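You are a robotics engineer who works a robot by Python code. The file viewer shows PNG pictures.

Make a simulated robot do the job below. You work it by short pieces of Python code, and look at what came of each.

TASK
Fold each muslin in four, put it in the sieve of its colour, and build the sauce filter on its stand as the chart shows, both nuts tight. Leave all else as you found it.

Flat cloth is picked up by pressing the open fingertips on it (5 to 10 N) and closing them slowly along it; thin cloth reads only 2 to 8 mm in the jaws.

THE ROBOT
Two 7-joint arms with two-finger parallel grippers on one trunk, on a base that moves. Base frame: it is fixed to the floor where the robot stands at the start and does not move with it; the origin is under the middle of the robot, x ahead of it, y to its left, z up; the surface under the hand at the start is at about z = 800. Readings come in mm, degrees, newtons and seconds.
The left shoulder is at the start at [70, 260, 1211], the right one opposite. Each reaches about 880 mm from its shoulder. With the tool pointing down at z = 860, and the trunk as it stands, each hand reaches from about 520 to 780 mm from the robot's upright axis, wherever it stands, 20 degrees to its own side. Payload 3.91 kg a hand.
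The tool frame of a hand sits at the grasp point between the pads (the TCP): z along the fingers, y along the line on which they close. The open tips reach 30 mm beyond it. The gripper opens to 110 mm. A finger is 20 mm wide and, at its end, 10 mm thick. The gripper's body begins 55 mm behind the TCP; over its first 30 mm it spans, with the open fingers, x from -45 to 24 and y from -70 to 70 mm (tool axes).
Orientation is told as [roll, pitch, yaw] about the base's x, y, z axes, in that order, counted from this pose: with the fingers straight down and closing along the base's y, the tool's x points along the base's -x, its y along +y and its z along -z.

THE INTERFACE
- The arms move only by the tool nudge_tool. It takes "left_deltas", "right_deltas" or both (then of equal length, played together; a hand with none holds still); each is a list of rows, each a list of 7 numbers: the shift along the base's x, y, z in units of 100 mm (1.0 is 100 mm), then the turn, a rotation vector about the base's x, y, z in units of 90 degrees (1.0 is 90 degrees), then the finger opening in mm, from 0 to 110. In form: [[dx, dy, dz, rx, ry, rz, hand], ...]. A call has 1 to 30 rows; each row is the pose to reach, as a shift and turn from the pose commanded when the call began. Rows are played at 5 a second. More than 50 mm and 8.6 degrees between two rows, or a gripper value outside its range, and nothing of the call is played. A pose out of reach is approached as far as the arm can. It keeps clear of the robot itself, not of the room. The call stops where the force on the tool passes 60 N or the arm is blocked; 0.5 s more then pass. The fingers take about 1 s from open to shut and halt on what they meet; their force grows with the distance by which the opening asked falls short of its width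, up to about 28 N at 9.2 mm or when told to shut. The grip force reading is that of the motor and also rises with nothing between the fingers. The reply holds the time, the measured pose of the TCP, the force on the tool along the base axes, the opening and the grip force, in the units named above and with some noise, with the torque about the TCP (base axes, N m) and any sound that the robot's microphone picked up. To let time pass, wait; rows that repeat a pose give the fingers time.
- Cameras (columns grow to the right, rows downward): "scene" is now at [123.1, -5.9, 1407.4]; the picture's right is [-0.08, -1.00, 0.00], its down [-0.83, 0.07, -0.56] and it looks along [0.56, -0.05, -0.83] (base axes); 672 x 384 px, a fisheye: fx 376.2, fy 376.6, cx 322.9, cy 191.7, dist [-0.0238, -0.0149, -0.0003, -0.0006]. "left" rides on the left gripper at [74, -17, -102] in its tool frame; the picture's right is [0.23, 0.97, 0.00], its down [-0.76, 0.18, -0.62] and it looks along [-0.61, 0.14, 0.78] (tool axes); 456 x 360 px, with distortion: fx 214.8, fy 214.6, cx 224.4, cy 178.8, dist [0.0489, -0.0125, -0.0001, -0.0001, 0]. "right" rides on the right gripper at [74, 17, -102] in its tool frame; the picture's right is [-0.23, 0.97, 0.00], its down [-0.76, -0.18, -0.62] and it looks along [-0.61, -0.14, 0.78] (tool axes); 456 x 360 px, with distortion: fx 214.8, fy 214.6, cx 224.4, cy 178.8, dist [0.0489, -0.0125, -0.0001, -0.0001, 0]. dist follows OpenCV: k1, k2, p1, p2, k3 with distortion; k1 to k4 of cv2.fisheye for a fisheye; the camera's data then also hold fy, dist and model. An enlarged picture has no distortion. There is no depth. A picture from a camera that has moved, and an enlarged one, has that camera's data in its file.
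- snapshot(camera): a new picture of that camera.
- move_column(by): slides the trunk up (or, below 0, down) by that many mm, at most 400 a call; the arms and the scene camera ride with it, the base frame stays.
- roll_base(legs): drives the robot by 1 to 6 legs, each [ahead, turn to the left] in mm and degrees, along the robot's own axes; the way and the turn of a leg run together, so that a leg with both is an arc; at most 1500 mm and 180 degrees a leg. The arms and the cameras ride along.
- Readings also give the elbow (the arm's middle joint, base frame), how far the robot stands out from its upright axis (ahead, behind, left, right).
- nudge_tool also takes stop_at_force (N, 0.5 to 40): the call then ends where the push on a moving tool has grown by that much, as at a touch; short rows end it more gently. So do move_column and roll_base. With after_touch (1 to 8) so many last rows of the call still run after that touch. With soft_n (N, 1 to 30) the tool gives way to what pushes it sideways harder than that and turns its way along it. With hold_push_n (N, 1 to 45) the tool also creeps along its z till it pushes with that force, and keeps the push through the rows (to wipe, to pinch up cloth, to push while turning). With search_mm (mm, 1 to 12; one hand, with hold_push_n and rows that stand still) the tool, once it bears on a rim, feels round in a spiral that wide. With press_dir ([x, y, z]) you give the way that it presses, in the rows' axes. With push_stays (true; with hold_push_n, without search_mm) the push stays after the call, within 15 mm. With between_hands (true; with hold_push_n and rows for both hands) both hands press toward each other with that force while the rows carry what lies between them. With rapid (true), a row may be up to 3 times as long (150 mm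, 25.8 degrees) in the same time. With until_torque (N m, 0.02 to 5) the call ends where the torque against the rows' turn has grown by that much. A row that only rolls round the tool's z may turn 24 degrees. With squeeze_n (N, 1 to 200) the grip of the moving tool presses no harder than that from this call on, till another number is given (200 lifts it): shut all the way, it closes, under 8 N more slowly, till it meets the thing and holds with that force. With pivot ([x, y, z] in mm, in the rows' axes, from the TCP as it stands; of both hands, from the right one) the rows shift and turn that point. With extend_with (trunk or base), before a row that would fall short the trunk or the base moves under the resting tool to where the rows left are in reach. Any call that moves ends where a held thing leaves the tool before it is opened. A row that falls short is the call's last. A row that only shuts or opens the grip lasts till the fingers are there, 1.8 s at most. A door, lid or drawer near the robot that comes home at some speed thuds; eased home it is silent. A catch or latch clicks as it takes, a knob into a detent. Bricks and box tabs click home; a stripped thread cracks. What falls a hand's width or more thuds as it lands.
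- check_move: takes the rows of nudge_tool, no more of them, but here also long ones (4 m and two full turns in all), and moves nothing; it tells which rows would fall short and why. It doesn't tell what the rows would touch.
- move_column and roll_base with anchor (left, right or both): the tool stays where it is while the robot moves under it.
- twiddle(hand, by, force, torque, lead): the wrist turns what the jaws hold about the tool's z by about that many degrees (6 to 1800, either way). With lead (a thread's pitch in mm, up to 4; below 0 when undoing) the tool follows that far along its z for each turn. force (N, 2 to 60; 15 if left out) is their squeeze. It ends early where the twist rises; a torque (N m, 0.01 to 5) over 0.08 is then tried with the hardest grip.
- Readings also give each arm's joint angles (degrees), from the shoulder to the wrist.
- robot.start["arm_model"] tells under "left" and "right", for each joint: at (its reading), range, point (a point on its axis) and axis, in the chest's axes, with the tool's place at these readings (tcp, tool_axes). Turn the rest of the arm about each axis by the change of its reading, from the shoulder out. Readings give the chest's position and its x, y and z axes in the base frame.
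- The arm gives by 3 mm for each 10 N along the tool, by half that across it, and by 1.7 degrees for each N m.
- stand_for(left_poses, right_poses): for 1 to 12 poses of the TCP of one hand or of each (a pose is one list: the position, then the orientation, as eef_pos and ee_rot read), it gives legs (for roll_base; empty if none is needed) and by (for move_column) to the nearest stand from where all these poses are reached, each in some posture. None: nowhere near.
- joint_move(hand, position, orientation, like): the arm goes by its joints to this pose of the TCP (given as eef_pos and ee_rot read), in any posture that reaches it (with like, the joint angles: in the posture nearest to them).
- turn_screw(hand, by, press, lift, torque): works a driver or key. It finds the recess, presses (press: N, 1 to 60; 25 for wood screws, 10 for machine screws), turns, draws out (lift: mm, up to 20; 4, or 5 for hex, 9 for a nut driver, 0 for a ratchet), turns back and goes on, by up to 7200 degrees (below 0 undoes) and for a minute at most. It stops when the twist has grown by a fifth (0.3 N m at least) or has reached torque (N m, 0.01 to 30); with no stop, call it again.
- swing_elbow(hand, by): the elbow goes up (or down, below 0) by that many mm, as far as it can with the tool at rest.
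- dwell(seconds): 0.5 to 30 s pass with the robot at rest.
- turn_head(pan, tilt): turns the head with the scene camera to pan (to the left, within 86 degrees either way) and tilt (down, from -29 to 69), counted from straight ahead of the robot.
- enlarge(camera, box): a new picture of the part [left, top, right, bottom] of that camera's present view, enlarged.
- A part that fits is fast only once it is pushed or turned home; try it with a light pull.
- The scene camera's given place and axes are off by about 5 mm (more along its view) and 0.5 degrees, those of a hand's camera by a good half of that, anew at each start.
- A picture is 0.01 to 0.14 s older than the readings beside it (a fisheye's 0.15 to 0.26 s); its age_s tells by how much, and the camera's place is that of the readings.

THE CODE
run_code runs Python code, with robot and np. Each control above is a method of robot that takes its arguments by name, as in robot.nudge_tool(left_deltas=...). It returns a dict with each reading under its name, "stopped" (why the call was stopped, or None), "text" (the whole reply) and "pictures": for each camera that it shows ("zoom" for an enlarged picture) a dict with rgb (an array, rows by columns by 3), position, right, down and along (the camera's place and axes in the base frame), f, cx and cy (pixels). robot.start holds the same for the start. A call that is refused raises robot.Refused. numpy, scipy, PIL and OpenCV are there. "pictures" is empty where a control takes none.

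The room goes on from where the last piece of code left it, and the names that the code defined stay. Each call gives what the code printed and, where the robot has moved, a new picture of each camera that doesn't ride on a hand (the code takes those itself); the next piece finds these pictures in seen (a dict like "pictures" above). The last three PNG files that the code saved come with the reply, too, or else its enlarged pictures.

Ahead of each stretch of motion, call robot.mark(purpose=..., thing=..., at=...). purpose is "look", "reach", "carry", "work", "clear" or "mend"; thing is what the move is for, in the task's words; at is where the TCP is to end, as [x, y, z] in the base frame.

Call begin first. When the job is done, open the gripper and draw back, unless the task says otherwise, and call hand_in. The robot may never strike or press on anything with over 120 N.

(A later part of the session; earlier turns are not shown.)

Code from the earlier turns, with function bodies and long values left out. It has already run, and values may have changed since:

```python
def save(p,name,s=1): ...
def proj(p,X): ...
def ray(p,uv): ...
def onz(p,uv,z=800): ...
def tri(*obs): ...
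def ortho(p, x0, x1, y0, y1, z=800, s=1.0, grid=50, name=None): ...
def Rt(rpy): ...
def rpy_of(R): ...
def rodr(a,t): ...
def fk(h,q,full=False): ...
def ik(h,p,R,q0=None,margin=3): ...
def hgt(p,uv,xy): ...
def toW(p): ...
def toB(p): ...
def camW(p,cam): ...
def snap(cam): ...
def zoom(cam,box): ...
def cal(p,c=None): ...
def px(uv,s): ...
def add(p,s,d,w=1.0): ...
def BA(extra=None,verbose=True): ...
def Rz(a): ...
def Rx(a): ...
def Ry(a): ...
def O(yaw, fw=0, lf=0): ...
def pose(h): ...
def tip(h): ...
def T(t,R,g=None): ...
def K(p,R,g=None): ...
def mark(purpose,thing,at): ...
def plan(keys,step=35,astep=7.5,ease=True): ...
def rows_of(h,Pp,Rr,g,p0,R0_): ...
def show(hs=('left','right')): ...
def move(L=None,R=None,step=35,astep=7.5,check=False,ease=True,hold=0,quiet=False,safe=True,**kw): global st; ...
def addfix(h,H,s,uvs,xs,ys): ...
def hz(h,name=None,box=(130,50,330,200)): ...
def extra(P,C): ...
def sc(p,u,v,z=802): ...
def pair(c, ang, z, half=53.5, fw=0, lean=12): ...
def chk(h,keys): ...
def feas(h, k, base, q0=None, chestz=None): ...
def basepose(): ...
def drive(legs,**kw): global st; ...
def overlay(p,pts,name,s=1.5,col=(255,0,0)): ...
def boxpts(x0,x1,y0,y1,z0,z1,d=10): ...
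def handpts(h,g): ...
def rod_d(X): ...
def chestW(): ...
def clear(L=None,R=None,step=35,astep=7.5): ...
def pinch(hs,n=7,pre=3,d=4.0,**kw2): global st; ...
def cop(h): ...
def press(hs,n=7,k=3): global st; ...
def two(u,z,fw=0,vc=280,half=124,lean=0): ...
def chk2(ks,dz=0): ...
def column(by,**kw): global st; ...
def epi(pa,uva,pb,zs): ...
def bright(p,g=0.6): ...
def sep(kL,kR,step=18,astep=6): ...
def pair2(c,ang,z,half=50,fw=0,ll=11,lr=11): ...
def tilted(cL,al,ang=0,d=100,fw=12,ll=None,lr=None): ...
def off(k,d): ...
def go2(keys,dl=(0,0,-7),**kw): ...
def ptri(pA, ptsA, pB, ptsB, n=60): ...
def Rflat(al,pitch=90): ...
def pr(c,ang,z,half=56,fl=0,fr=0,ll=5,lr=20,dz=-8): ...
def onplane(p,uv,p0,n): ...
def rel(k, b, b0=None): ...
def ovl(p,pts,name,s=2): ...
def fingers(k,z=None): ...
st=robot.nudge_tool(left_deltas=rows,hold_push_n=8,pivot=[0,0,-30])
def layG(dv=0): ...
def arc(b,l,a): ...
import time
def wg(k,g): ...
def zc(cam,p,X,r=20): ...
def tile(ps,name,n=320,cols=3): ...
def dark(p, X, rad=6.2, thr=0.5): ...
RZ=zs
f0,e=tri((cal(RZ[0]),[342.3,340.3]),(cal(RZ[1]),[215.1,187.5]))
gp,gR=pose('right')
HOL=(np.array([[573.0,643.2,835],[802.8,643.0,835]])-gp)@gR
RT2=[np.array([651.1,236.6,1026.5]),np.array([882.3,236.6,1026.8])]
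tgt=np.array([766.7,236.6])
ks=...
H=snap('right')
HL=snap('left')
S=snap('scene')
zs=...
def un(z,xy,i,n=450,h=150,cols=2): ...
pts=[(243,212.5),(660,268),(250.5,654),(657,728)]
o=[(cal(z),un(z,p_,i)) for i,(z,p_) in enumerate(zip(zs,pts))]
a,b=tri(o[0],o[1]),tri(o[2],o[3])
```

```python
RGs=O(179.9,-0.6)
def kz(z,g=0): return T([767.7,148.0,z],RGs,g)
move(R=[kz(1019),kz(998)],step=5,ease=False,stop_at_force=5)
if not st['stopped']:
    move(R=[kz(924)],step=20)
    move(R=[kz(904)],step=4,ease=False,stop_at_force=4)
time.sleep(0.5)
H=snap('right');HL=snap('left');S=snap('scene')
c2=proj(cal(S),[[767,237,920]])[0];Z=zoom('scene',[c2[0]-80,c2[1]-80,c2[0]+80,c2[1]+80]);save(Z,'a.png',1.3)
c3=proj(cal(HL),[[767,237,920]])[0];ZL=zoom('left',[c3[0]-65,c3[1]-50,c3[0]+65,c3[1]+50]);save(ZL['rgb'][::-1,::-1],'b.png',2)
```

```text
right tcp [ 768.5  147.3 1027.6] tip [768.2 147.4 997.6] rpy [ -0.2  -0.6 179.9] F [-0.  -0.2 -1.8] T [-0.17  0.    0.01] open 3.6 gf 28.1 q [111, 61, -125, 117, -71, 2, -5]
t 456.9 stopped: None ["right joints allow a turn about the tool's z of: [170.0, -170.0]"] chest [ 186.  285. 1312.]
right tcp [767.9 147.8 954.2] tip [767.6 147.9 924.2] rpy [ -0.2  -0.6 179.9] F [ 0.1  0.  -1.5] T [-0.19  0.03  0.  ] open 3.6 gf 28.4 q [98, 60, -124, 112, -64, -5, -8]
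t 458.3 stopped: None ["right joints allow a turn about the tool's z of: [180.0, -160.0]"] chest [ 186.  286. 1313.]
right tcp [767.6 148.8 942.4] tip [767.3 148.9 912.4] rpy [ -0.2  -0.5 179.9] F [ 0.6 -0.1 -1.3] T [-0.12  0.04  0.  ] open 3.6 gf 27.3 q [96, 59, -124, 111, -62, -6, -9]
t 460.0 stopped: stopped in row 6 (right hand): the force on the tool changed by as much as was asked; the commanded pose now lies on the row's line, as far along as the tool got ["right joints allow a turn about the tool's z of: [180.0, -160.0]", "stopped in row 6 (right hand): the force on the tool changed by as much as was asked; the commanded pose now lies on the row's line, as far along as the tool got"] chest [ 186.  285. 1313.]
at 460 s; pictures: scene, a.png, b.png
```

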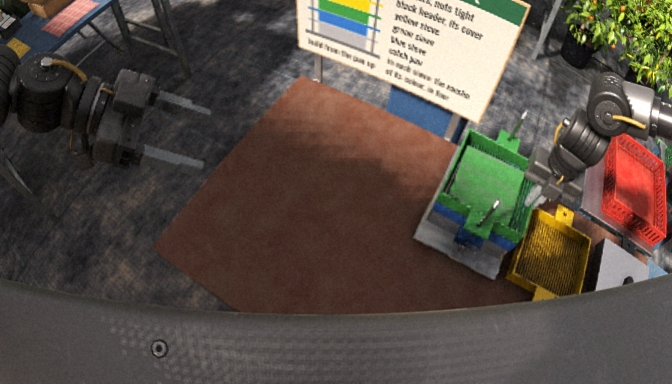

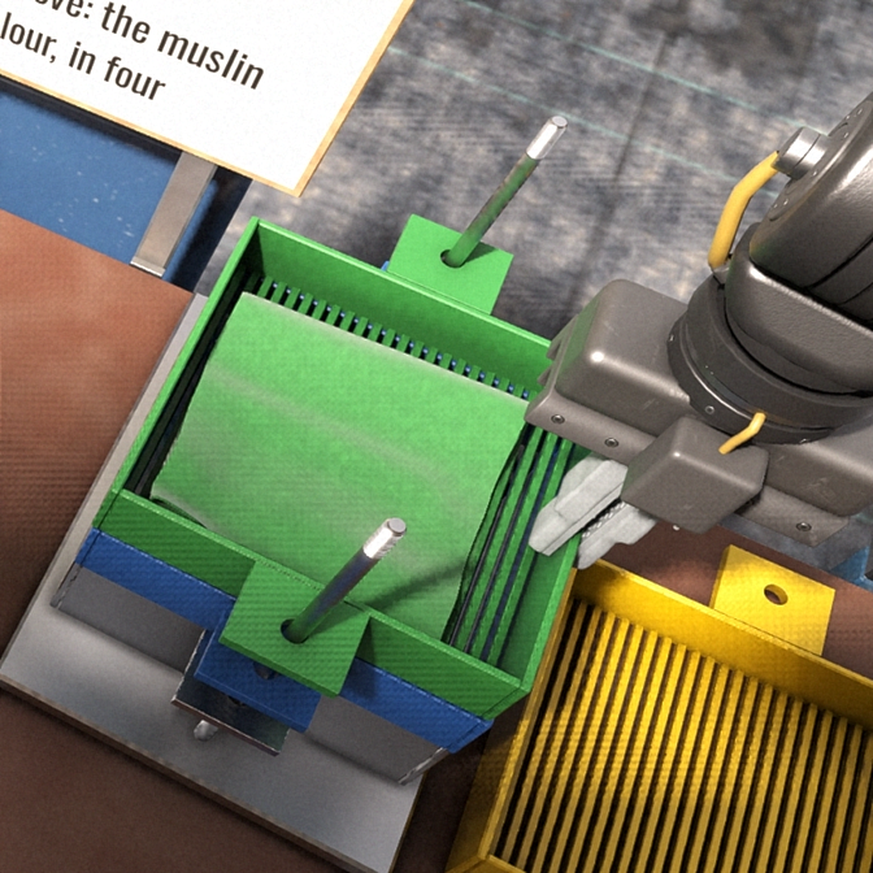

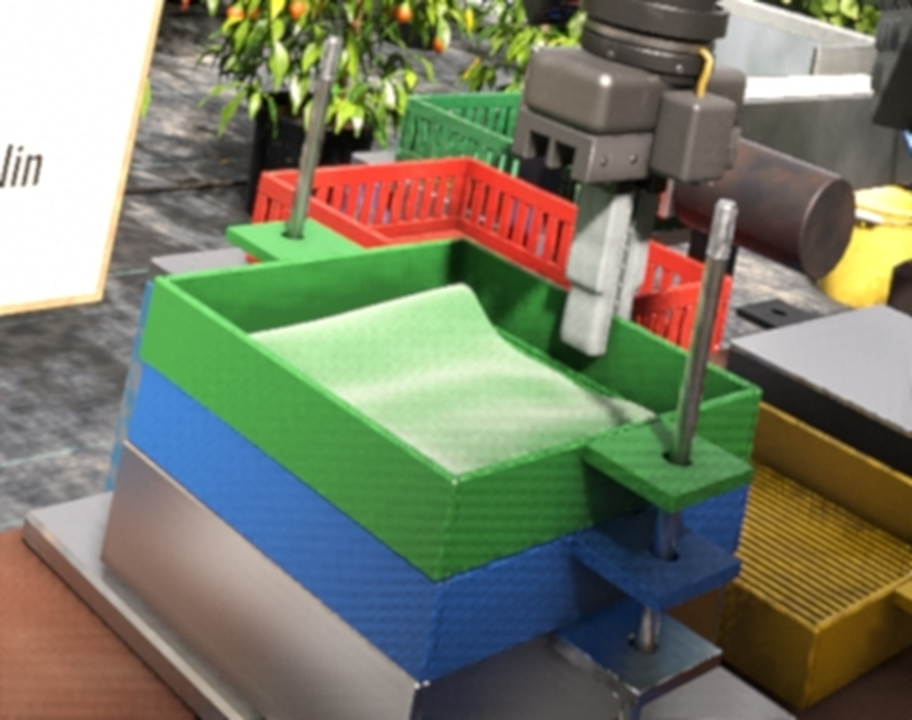

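```python
mark('clear','green sieve',[767,140,1020])
k=T([767.5,148.3,912],RGs,16)
move(R=[k],ease=False,hold=1,quiet=True)
move(R=[T([767.5,148.3,945],RGs,16),T([765,140,990],O(179),22)],step=28)
time.sleep(0.4)
HL=snap('left');ZL=zoom('left',[c3[0]-65,c3[1]-50,c3[0]+65,c3[1]+50]);save(ZL['rgb'][::-1,::-1],'b.png',2)
print(arc(basepose(),-150,-31.4))
mark('reach','yellow muslin',[466,-173,1020])
drive([[-152,-31.4]])
time.sleep(0.5)
H=snap('right');HL=snap('left');S=snap('scene');show()
save(H,'a.png',2)
c2=proj(cal(S),[[450,-40,810]])[0];print(c2);Z=zoom('scene',[c2[0]-80,c2[1]-80,c2[0]+80,c2[1]+80]);save(Z,'c.png',1.4)
```

```text
right tcp [ 765.8  139.6 1020.8] tip [765.7 139.7 990.8] rpy [ -0.1  -0.2 179.2] F [ 0.1 -0.1  0.5] T [-0.    0.03 -0.01] open 21.4 gf 0.0 q [107, 63, -120, 118, -73, 0, -5]
t 461.8 stopped: None ["right joints allow a turn about the tool's z of: [170.0, -170.0]"] chest [ 186.  285. 1313.]
[ 47.66543215 245.79044179   0.        ]
base [ 40.9 243.8  -0.5] None
left tcp [ 426.6  411.7 1167. ] tip [ 428.   387.3 1149.7] rpy [ -0.3 -54.7 -86.4] F [ 0.1  0.7 -0.2] T [-0.07  0.01 -0.01] open 70.8 gf 0.1 q [96, 66, -96, 138, -34, 13, 83]
right tcp [ 456.8 -184.  1020.2] tip [ 456.9 -184.   990.2] rpy [ -0.1   0.  147.5] F [ 0.2 -0.   0.6] T [0.01 0.03 0.  ] open 21.4 gf 0.1 q [107, 63, -120, 118, -73, 0, -5]
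t 464.5 stopped: None [] chest [  41.  245. 1313.]
[455.22387482 233.29373323]
at 464 s; pictures: scene, b.png, a.png, c.png
```

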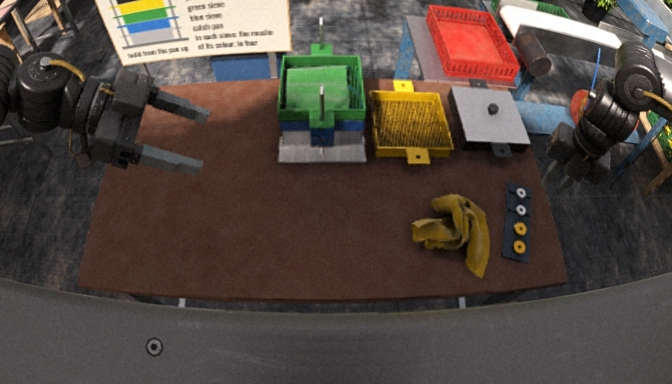

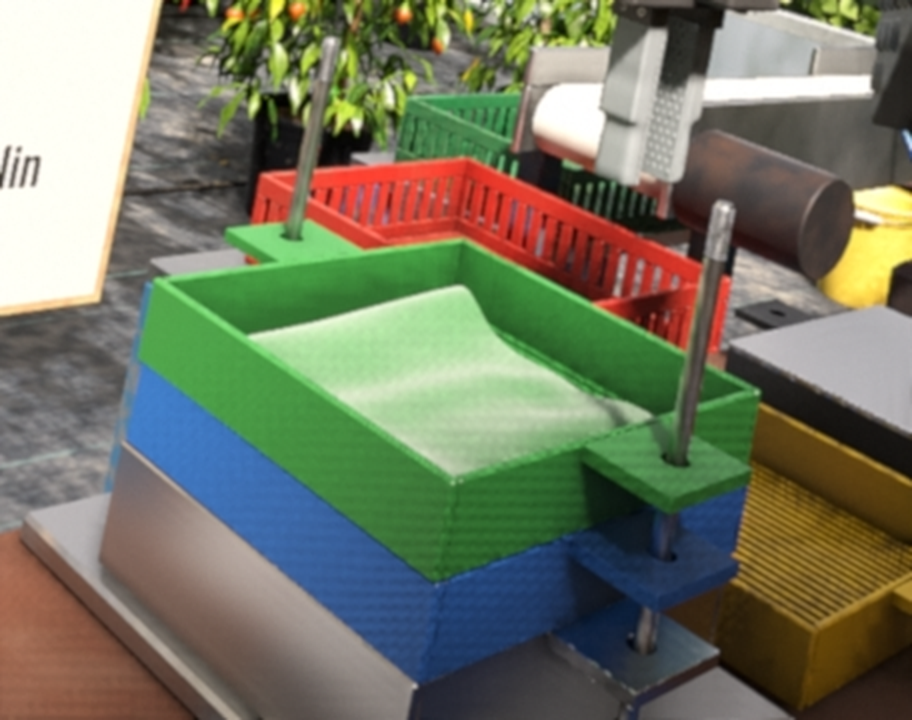

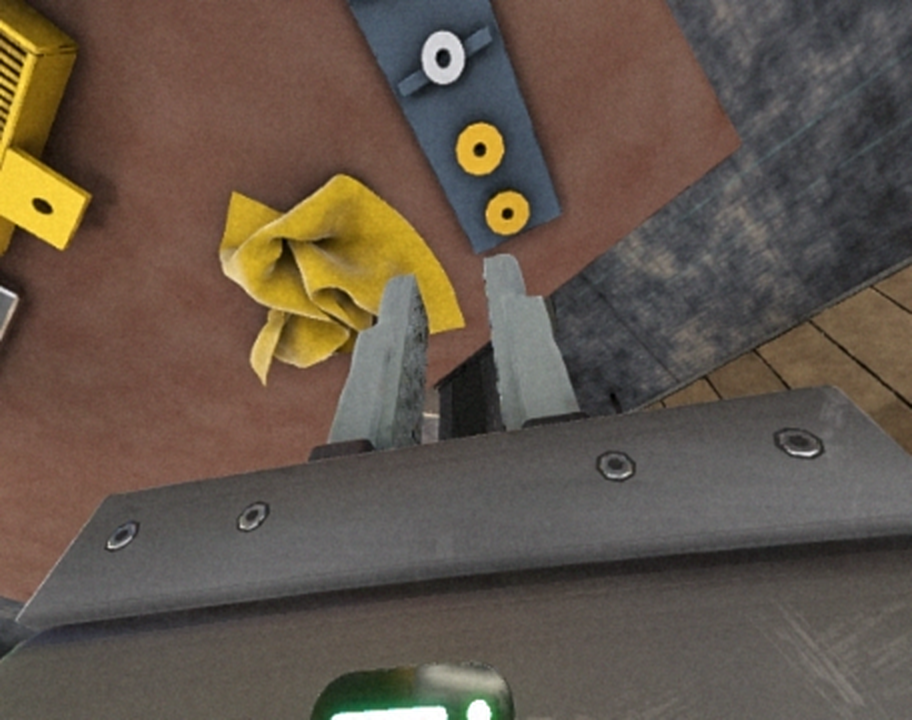

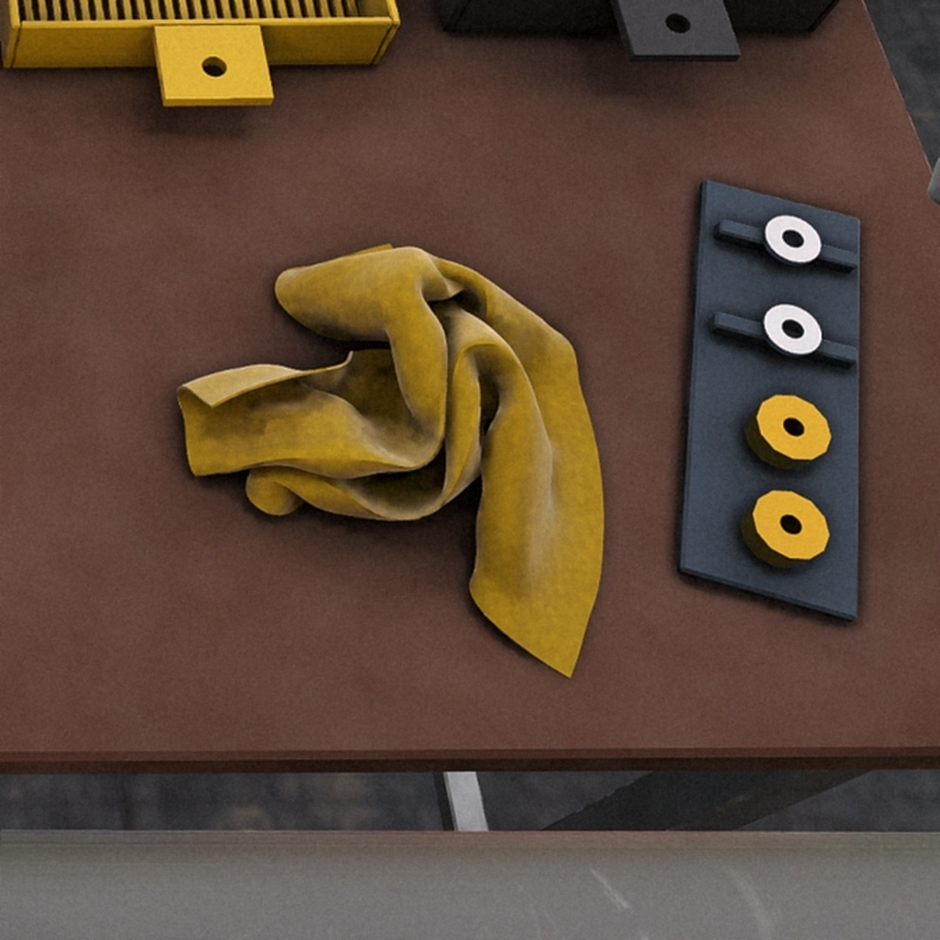

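```python
cZ,cH=cal(Z),cal(H);ZY0,HY0,SY0=Z,H,S
for n,a,b in [('A',(570,678),(465,325)),('B',(390,244),(233,191)),('C',(213,407),(265,386)),('w1',(793,238),None),('w2',(793,328),(443,57)),('n1',(794,426),(480,149)),('n2',(791,523),(507,213)),('yh',(214,66),(43,205))]:
    if b: print(n,tri((cZ,px(a,1.4)),(cH,px(b,2))))
for uv in [(570,678),(587,620),(601,565),(604,500),(596,440),(580,390),(573,350),(520,635),(470,590)]: print(uv,onz(cZ,px(uv,1.4),804).round(1))
Z1=zoom('right',[95,70,250,200]);save(Z1,'a.png',2)
ZN=zoom('right',[195,0,290,125]);save(ZN,'c.png',2)
ortho(cZ,320,600,-190,90,z=804,s=3.2,name='b.png');print(Z1['rgb'].shape,ZN['rgb'].shape)
```

```text
A (array([349.3, -89.9, 800.1]), [0.5, 0.5])
B (array([549.6, -54.5, 801.7]), [0.3, 0.3])
C (array([448.3,  51. , 847. ]), [0.2, 0.2])
w2 (array([ 497.8, -216.5,  816.4]), [0.3, 0.3])
n1 (array([ 449.1, -199.5,  821.6]), [0.4, 0.4])
n2 (array([ 406.2, -185.2,  821.7]), [0.4, 0.4])
yh (array([626.8,  22.5, 833.1]), [0.8, 0.8])
(570, 678) [348.6 -87.7 804. ]
(587, 620) [ 372.3 -100.4  804. ]
(601, 565) [ 395.5 -111.8  804. ]
(604, 500) [ 423.9 -120.2  804. ]
(596, 440) [ 451.3 -123.6  804. ]
(580, 390) [ 474.8 -122.5  804. ]
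(573, 350) [ 494.2 -124.1  804. ]
(520, 635) [366.2 -71.7 804. ]
(470, 590) [385.2 -55.4 804. ]
(360, 456, 3) (360, 456, 3)
at 464 s; pictures: a.png, c.png, b.png
```

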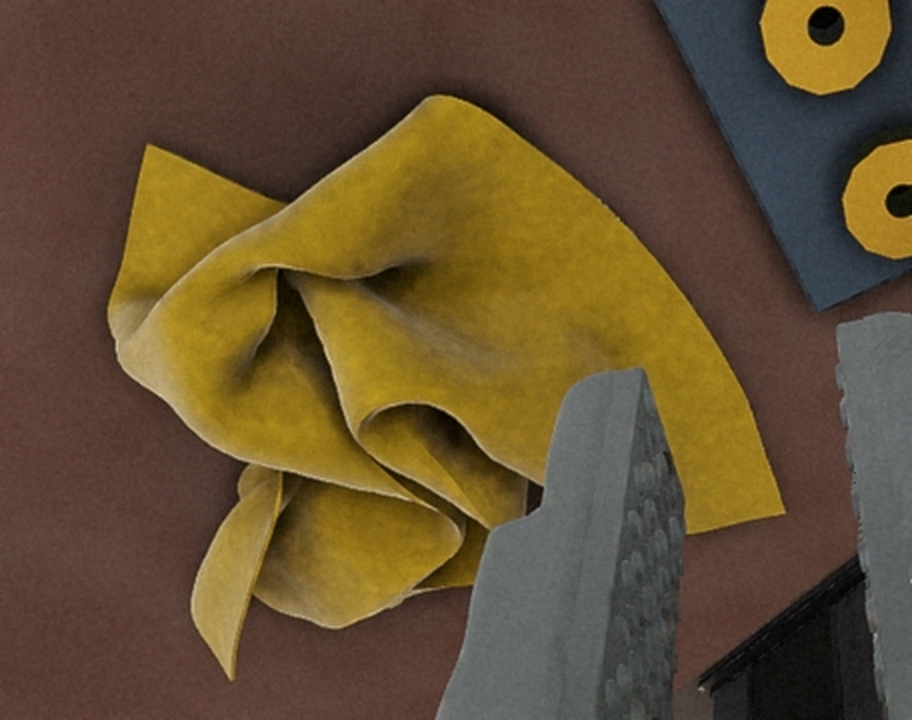

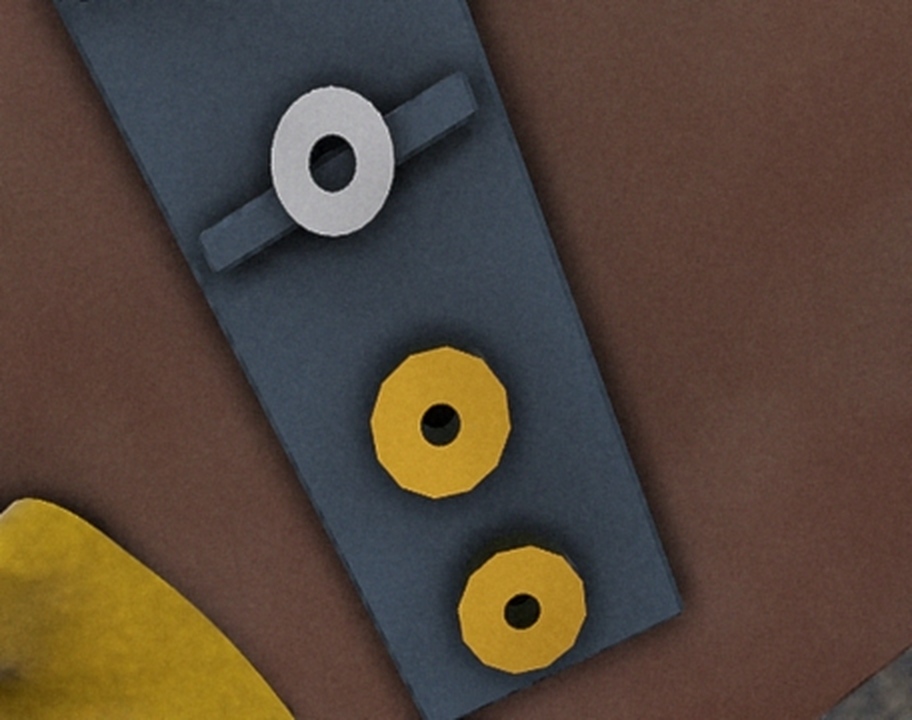

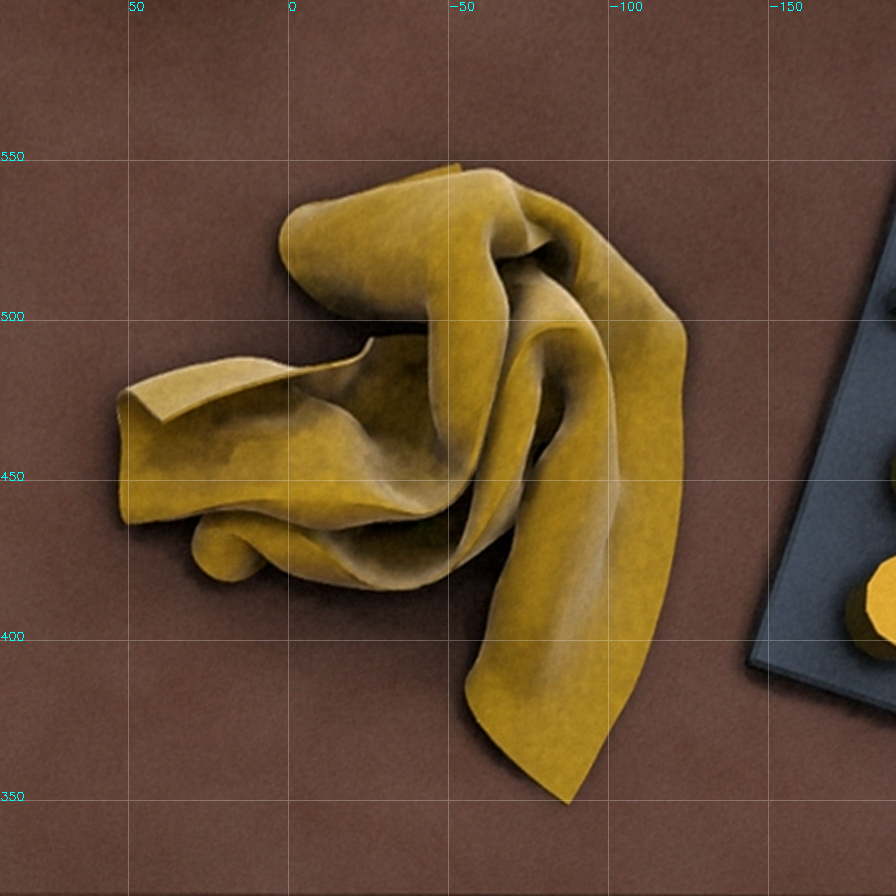

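```python
A=np.array([349.3,-89.2,801]);az=62.
e1=Rz(az)[:,0];nn=Rz(az-90)[:,0]
RP=Rz(az-90)@O(90,3.5);cp=A+13*e1+14.5*nn;print(cp)
ks=[T([410,-130,930],O(105,1),30),T(cp+[0,0,52],RP,34)]
print(chk('right',ks+[T(cp,RP)]))
mark('reach','yellow muslin',cp+[0,0,30])
move(R=ks)
time.sleep(0.5)
H=snap('right');S=snap('scene')
fp=np.array([cp+a*e1+b*nn for a in (-10,10) for b in (-27,-17,17,27)])
ovl(H,np.vstack([fp,A]),'a.png',2)
c2=proj(cal(S),[cp])[0];Z=zoom('scene',[c2[0]-45,c2[1]-55,c2[0]+45,c2[1]+35]);ovl(Z,np.vstack([fp,A]),'b.png',1.2)
```

```text
[368.20587041 -84.52901895 801.        ]
every row is in reach
right tcp [366.2 -83.9 883.2] tip [367.9 -84.9 853.3] rpy [-3.8  0.  61.8] F [ 0.  -0.3  0.7] T [0.03 0.02 0.  ] open 34.0 gf 0.1 q [81, 50, -124, 130, -62, -33, 103]
t 467.4 stopped: None ["right joints allow a turn about the tool's z of: [70.0, -270.0]"] chest [  41.  245. 1313.]
at 467 s; pictures: scene, a.png, b.png
```

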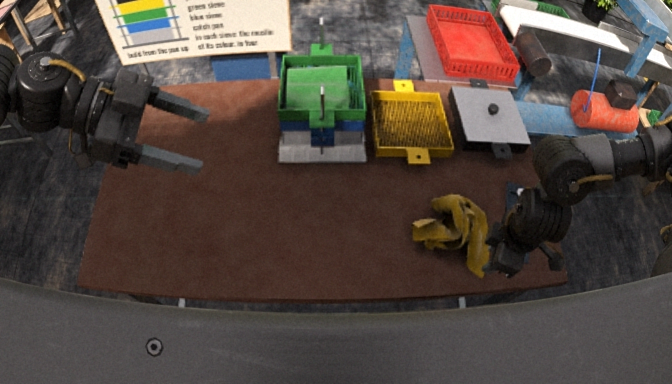

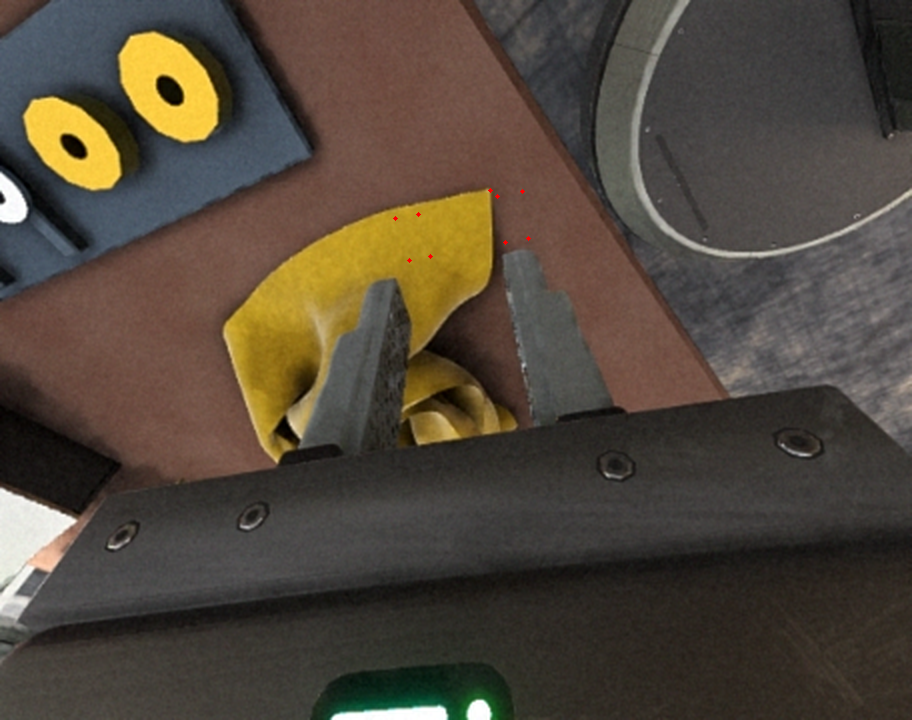

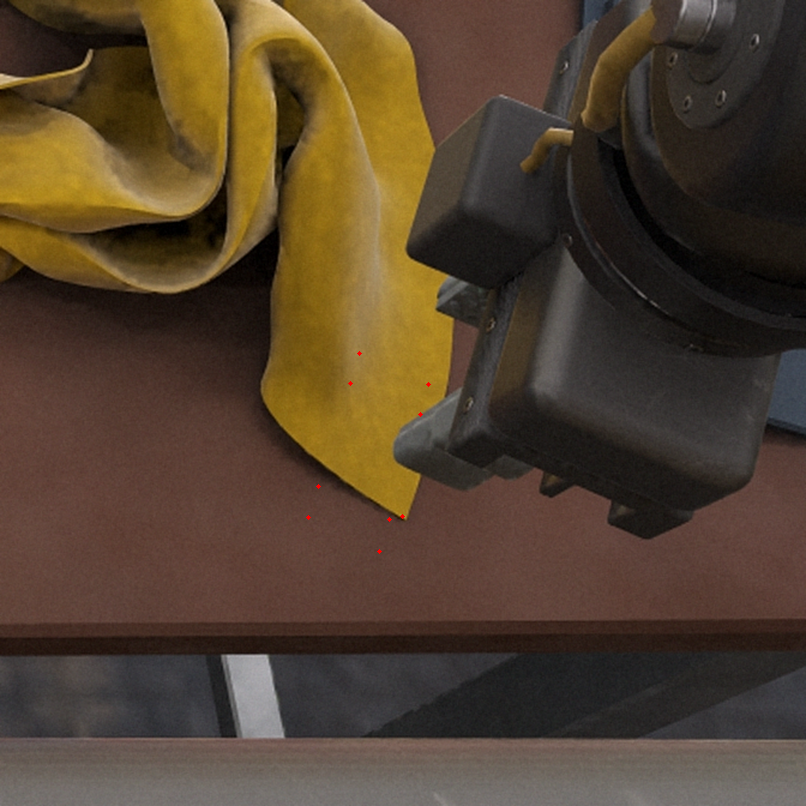

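```python
cZ,cH=cal(Z),cal(H)
print(ptri(cZ,[px(p_,1.2) for p_ in [(405,519),(365,498),(330,474),(290,438),(262,396)]],cH,[px(p_,2) for p_ in [(491,187),(492,215),(493,250),(492,280),(483,291),(455,310)]]))
print('nuts',tri((cal(ZY0),px((794,426),1.4)),(cal(HY0),px((480,149),2)),(cH,px((73,146),2))),tri((cal(ZY0),px((791,523),1.4)),(cal(HY0),px((507,213),2)),(cH,px((169,90),2))))
HN2=H;ZN2=zoom('right',[0,5,125,115])
```

```text
[[348.4 -89.8 801.2   0. ]
 [354.8 -80.7 799.7   0. ]
 [361.3 -71.8 801.    0. ]
 [370.2 -60.7 806.    0. ]
 [383.  -56.1 804.3   0. ]]
nuts (array([ 449.1, -199.5,  821.5]), [0.4, 0.4, 0.1]) (array([ 406.1, -185.2,  821.5]), [0.5, 0.3, 0.2])
at 467 s; pictures: 1013_zoom.png
```

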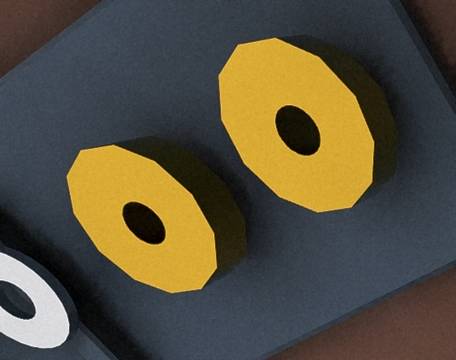

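```python
A=np.array([348.7,-89.6,801]);az=55.
e1=Rz(az)[:,0];nn=Rz(az-90)[:,0]
RP=Rz(az-90)@O(90,3.5);cp=A+14.5*e1+14.5*nn
move(R=[T(cp+[0,0,5],RP,34)],step=16)
mark('work','yellow muslin',cp+[0,0,30])
pinch(['right'],n=8)
time.sleep(0.4)
H=snap('right');save(H,'a.png',2);Z1=zoom('right',[180,95,280,175]);save(Z1,'b.png',2)
```

```text
right tcp [367.6 -84.9 835.6] tip [369.  -86.  805.7] rpy [-3.4  0.1 55. ] F [ 0.3 -0.3  0.5] T [ 0.05  0.05 -0.01] open 34.0 gf 0.1 q [74, 49, -123, 122, -56, -35, 102]
t 468.7 stopped: None ["right joints allow a turn about the tool's z of: [70.0, -270.0]"] chest [  41.  245. 1313.]
right tcp [368.2 -84.9 831.2] tip [369.8 -86.1 801.3] rpy [-3.7  0.1 55.3] F [ 0.6 -0.8  8. ] T [-0.03 -0.   -0.01] open 2.5 gf 23.1 q [73, 49, -123, 122, -55, -36, 100]
t 471.4 stopped: None ["right joints allow a turn about the tool's z of: [70.0, -270.0]"] chest [  40.  246. 1313.]
at 471 s; pictures: scene, a.png, b.png
```

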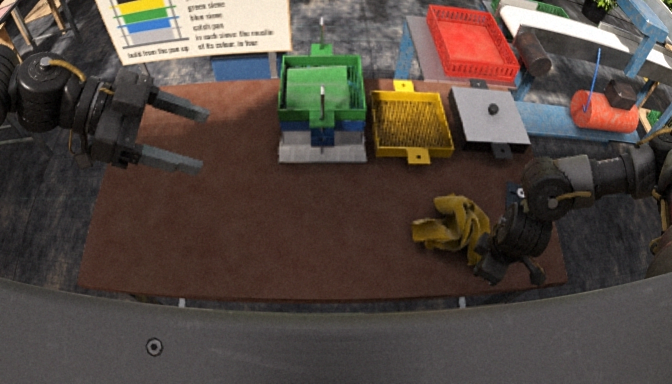

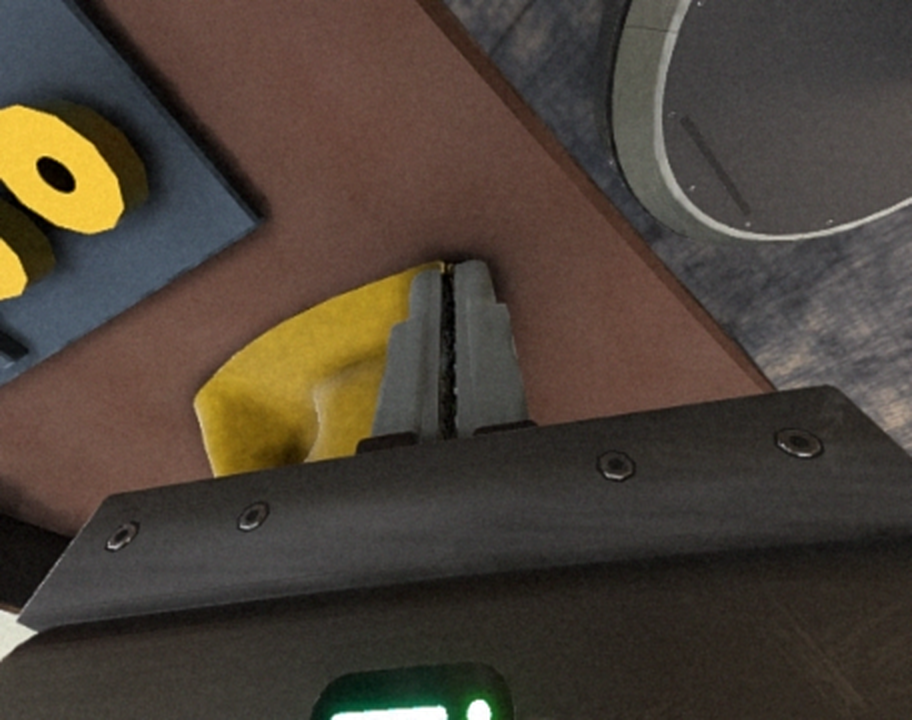

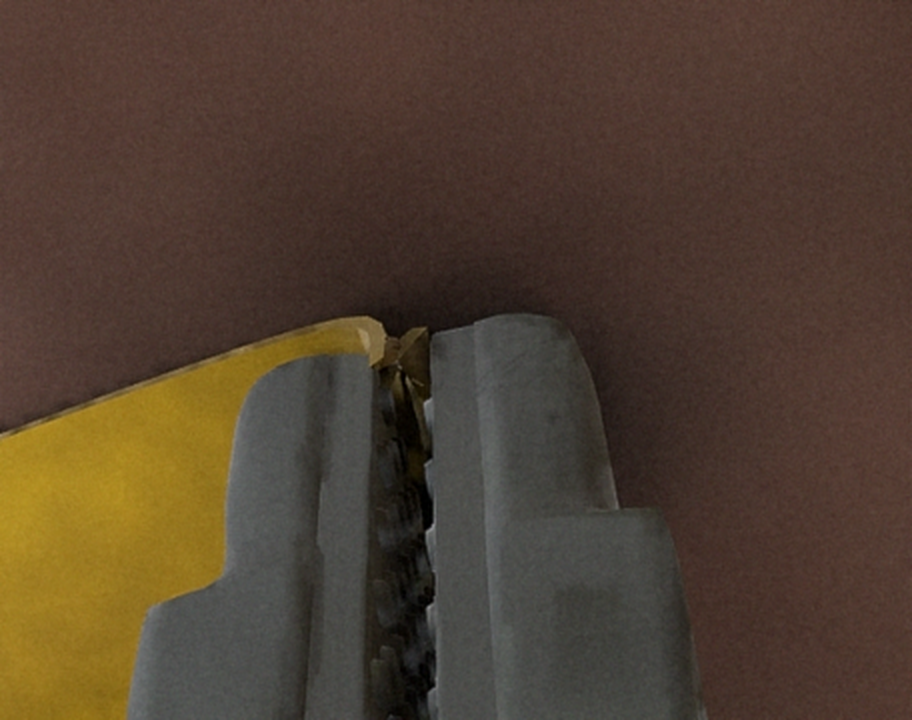

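```python
R=[T([378,-62,880],O(60),0),T([425,45,990],O(75),0),T([470,170,1082],O(90),0)]
L=[T([440,410,1090],O(-88,0,-60),55),T([460,430,980],O(-90,0,-66),40),T([470,430,900],O(-90,0,-70),30)]
move(L=L,R=R,check=True);clear(L=L,R=R)
mark('carry','yellow muslin',[470,170,1212])
move(L=L,R=R,step=26)
column(100)
time.sleep(1.0)
S=snap('scene');H=snap('right');HL=snap('left');show()
c2=proj(cal(S),[[470,170,1000]])[0];Z=zoom('scene',[c2[0]-110,c2[1]-110,c2[0]+110,c2[1]+110]);save(Z,'a.png',1.4);save(HL['rgb'][::-1,::-1],'b.png',2);save(H,'c.png',2)
```

```text
13 rows: every row is in reach
left rod-hand 241 (row 12) rod-arm 422 (row 12) zmin 846 ikerr 0.0 [  60.   56. -108.   96.   -5.   37.   42.]
right rod-hand 180 (row 12) rod-arm 321 (row 7) zmin 818 ikerr 0.0 [ 110.   11. -103.  116.  -73.   14.  105.]
left tcp [470.1 458.2 910.2] tip [470. 430. 900.] rpy [ -0.4 -70.1 -89.7] F [ 0.2  0.5 -0.3] T [-0.06  0.01 -0.03] open 30.7 gf 0.1 q [59, 56, -106, 96, -6, 37, 42]
right tcp [ 469.8  170.2 1109.3] tip [ 469.6  170.2 1079.3] rpy [ 0.4  0.  89.6] F [ 0.  -0.3  0.3] T [ 0.04  0.01 -0.04] open 2.5 gf 22.0 q [112, 10, -106, 116, -70, 14, 105]
t 475.3 stopped: None ["left joints allow a turn about the tool's z of: [230.0, -140.0]", "right joints allow a turn about the tool's z of: [60.0, -280.0]"] chest [  41.  245. 1314.]
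chest [  41.  245. 1413.] None
left tcp [ 471.   458.1 1009.1] tip [471.  429.9 998.9] rpy [ -0.5 -70.1 -89.6] F [ 0.1  0.8 -0.3] T [-0.09  0.   -0.02] open 30.7 gf 0.0 q [59, 56, -108, 96, -5, 37, 42]
right tcp [ 470.3  170.2 1208.9] tip [ 470.   170.2 1178.9] rpy [ 0.5  0.  89.6] F [-0.1 -0.1  0.2] T [ 0.02  0.01 -0.05] open 2.5 gf 22.3 q [112, 10, -106, 116, -70, 14, 105]
t 477.2 stopped: None [] chest [  41.  245. 1413.]
at 478 s; pictures: scene, a.png, b.png, c.png
```

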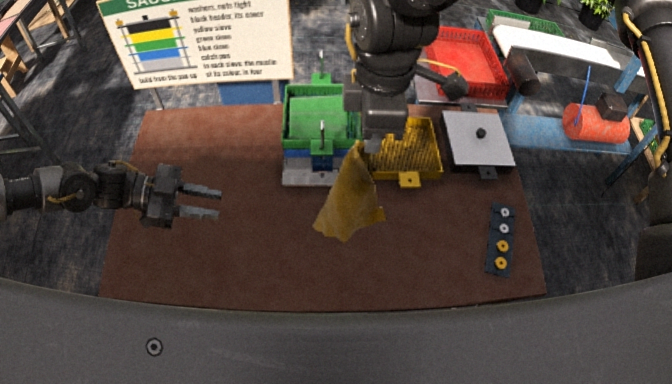

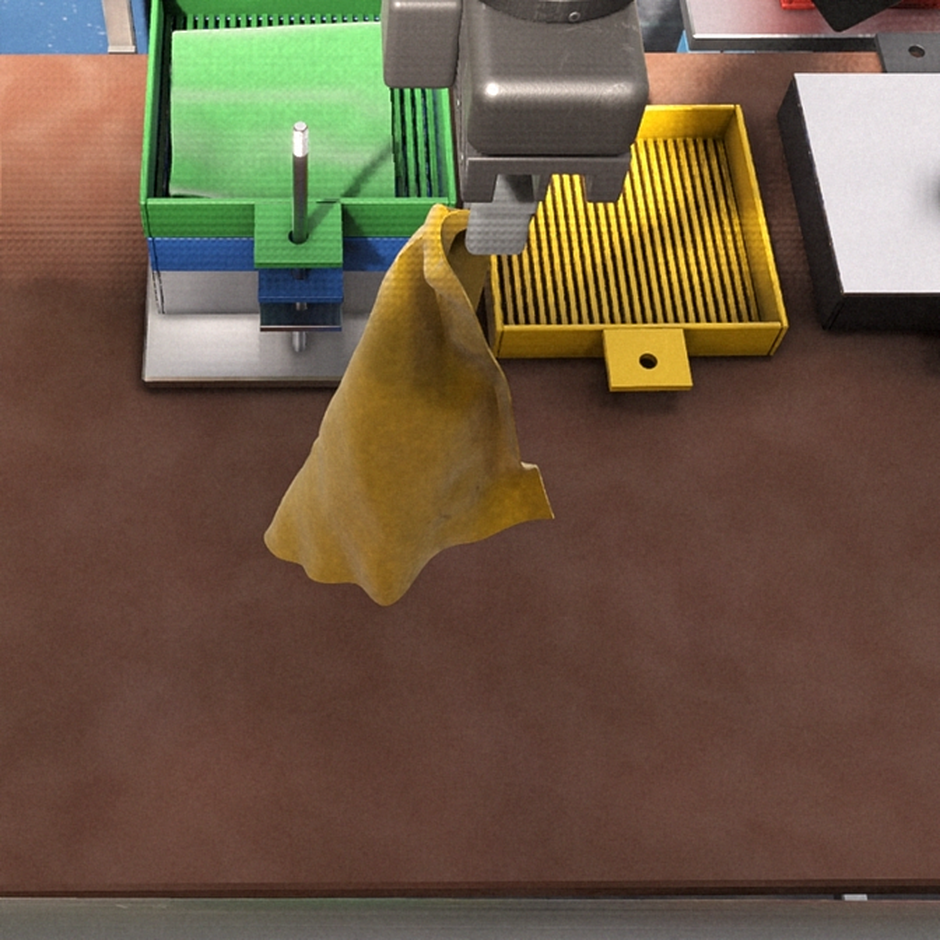

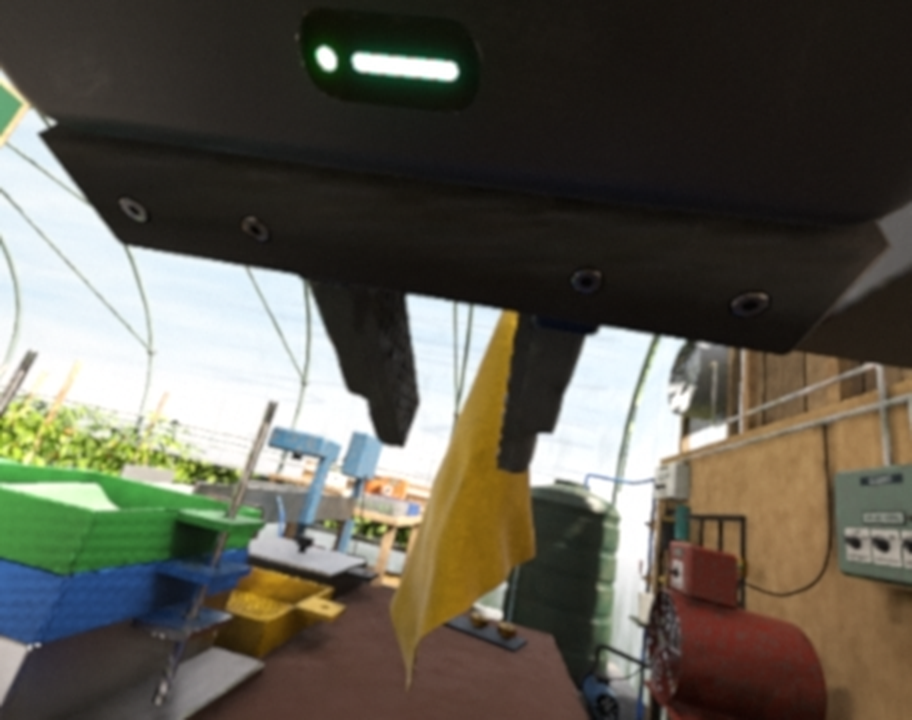

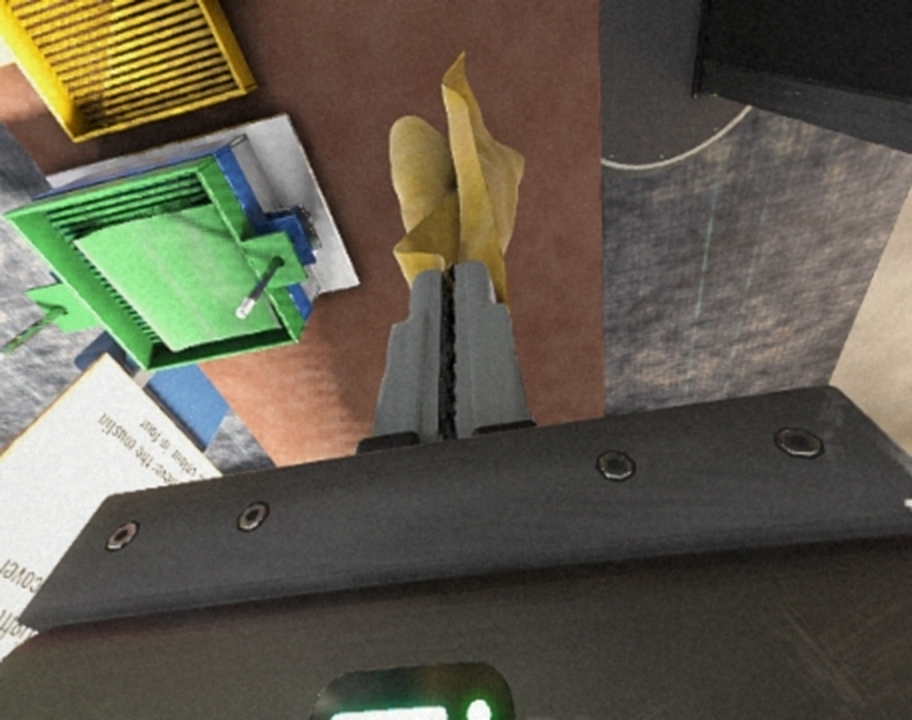

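```python
Z1=zoom('right',[185,15,285,150]);save(Z1,'a.png',2)
c3=proj(cal(S),[[455,120,930]])[0];Z2=zoom('scene',[c3[0]-50,c3[1]-50,c3[0]+30,c3[1]+30]);save(Z2,'b.png',1.3)
ZL=zoom('left',[160,5,280,215]);save(ZL['rgb'][::-1,::-1],'c.png',2.2)
cZ,cH=cal(Z),cal(H)
print('D',tri((cZ,px((553,518),1.4)),(cH,px((463,52),2))))
print(ptri(cZ,[px(p_,1.4) for p_ in [(538,465),(523,462),(515,430),(500,370),(470,310)]],cH,[px(p_,2) for p_ in [(463,52),(443,80),(447,120),(457,190),(460,260)]]))
print(ptri(cZ,[px(p_,1.4) for p_ in [(520,524),(480,540),(440,552),(400,598)]],cH,[px(p_,2) for p_ in [(463,52),(468,85),(485,125),(497,143),(523,156)]]))
for az in (-60,-90,-105,-120): print(az,chk('left',[T([470,230,925],Rz(az+90)@O(-90,0,-84))]))
```

```text
D (array([449.4, 120.6, 980.9]), [0.4, 0.4])
[[ 464.2  129.6 1006.2    0.1]
 [ 465.1  136.6 1007.5    0. ]
 [ 465.5  144.  1037.2    0.1]
 [ 465.2  156.7 1088.6    0. ]
 [ 467.4  173.2 1130.     0.1]]
[[449.8 134.7 973.3   0. ]
 [446.2 153.  963.4   0. ]
 [439.6 172.6 964.4   0. ]
 [431.7 189.9 927.2   0. ]]
-60 every row is in reach
-90 every row is in reach
-105 every row is in reach
-120 every row is in reach
at 479 s; pictures: scene, a.png, b.png, c.png
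```

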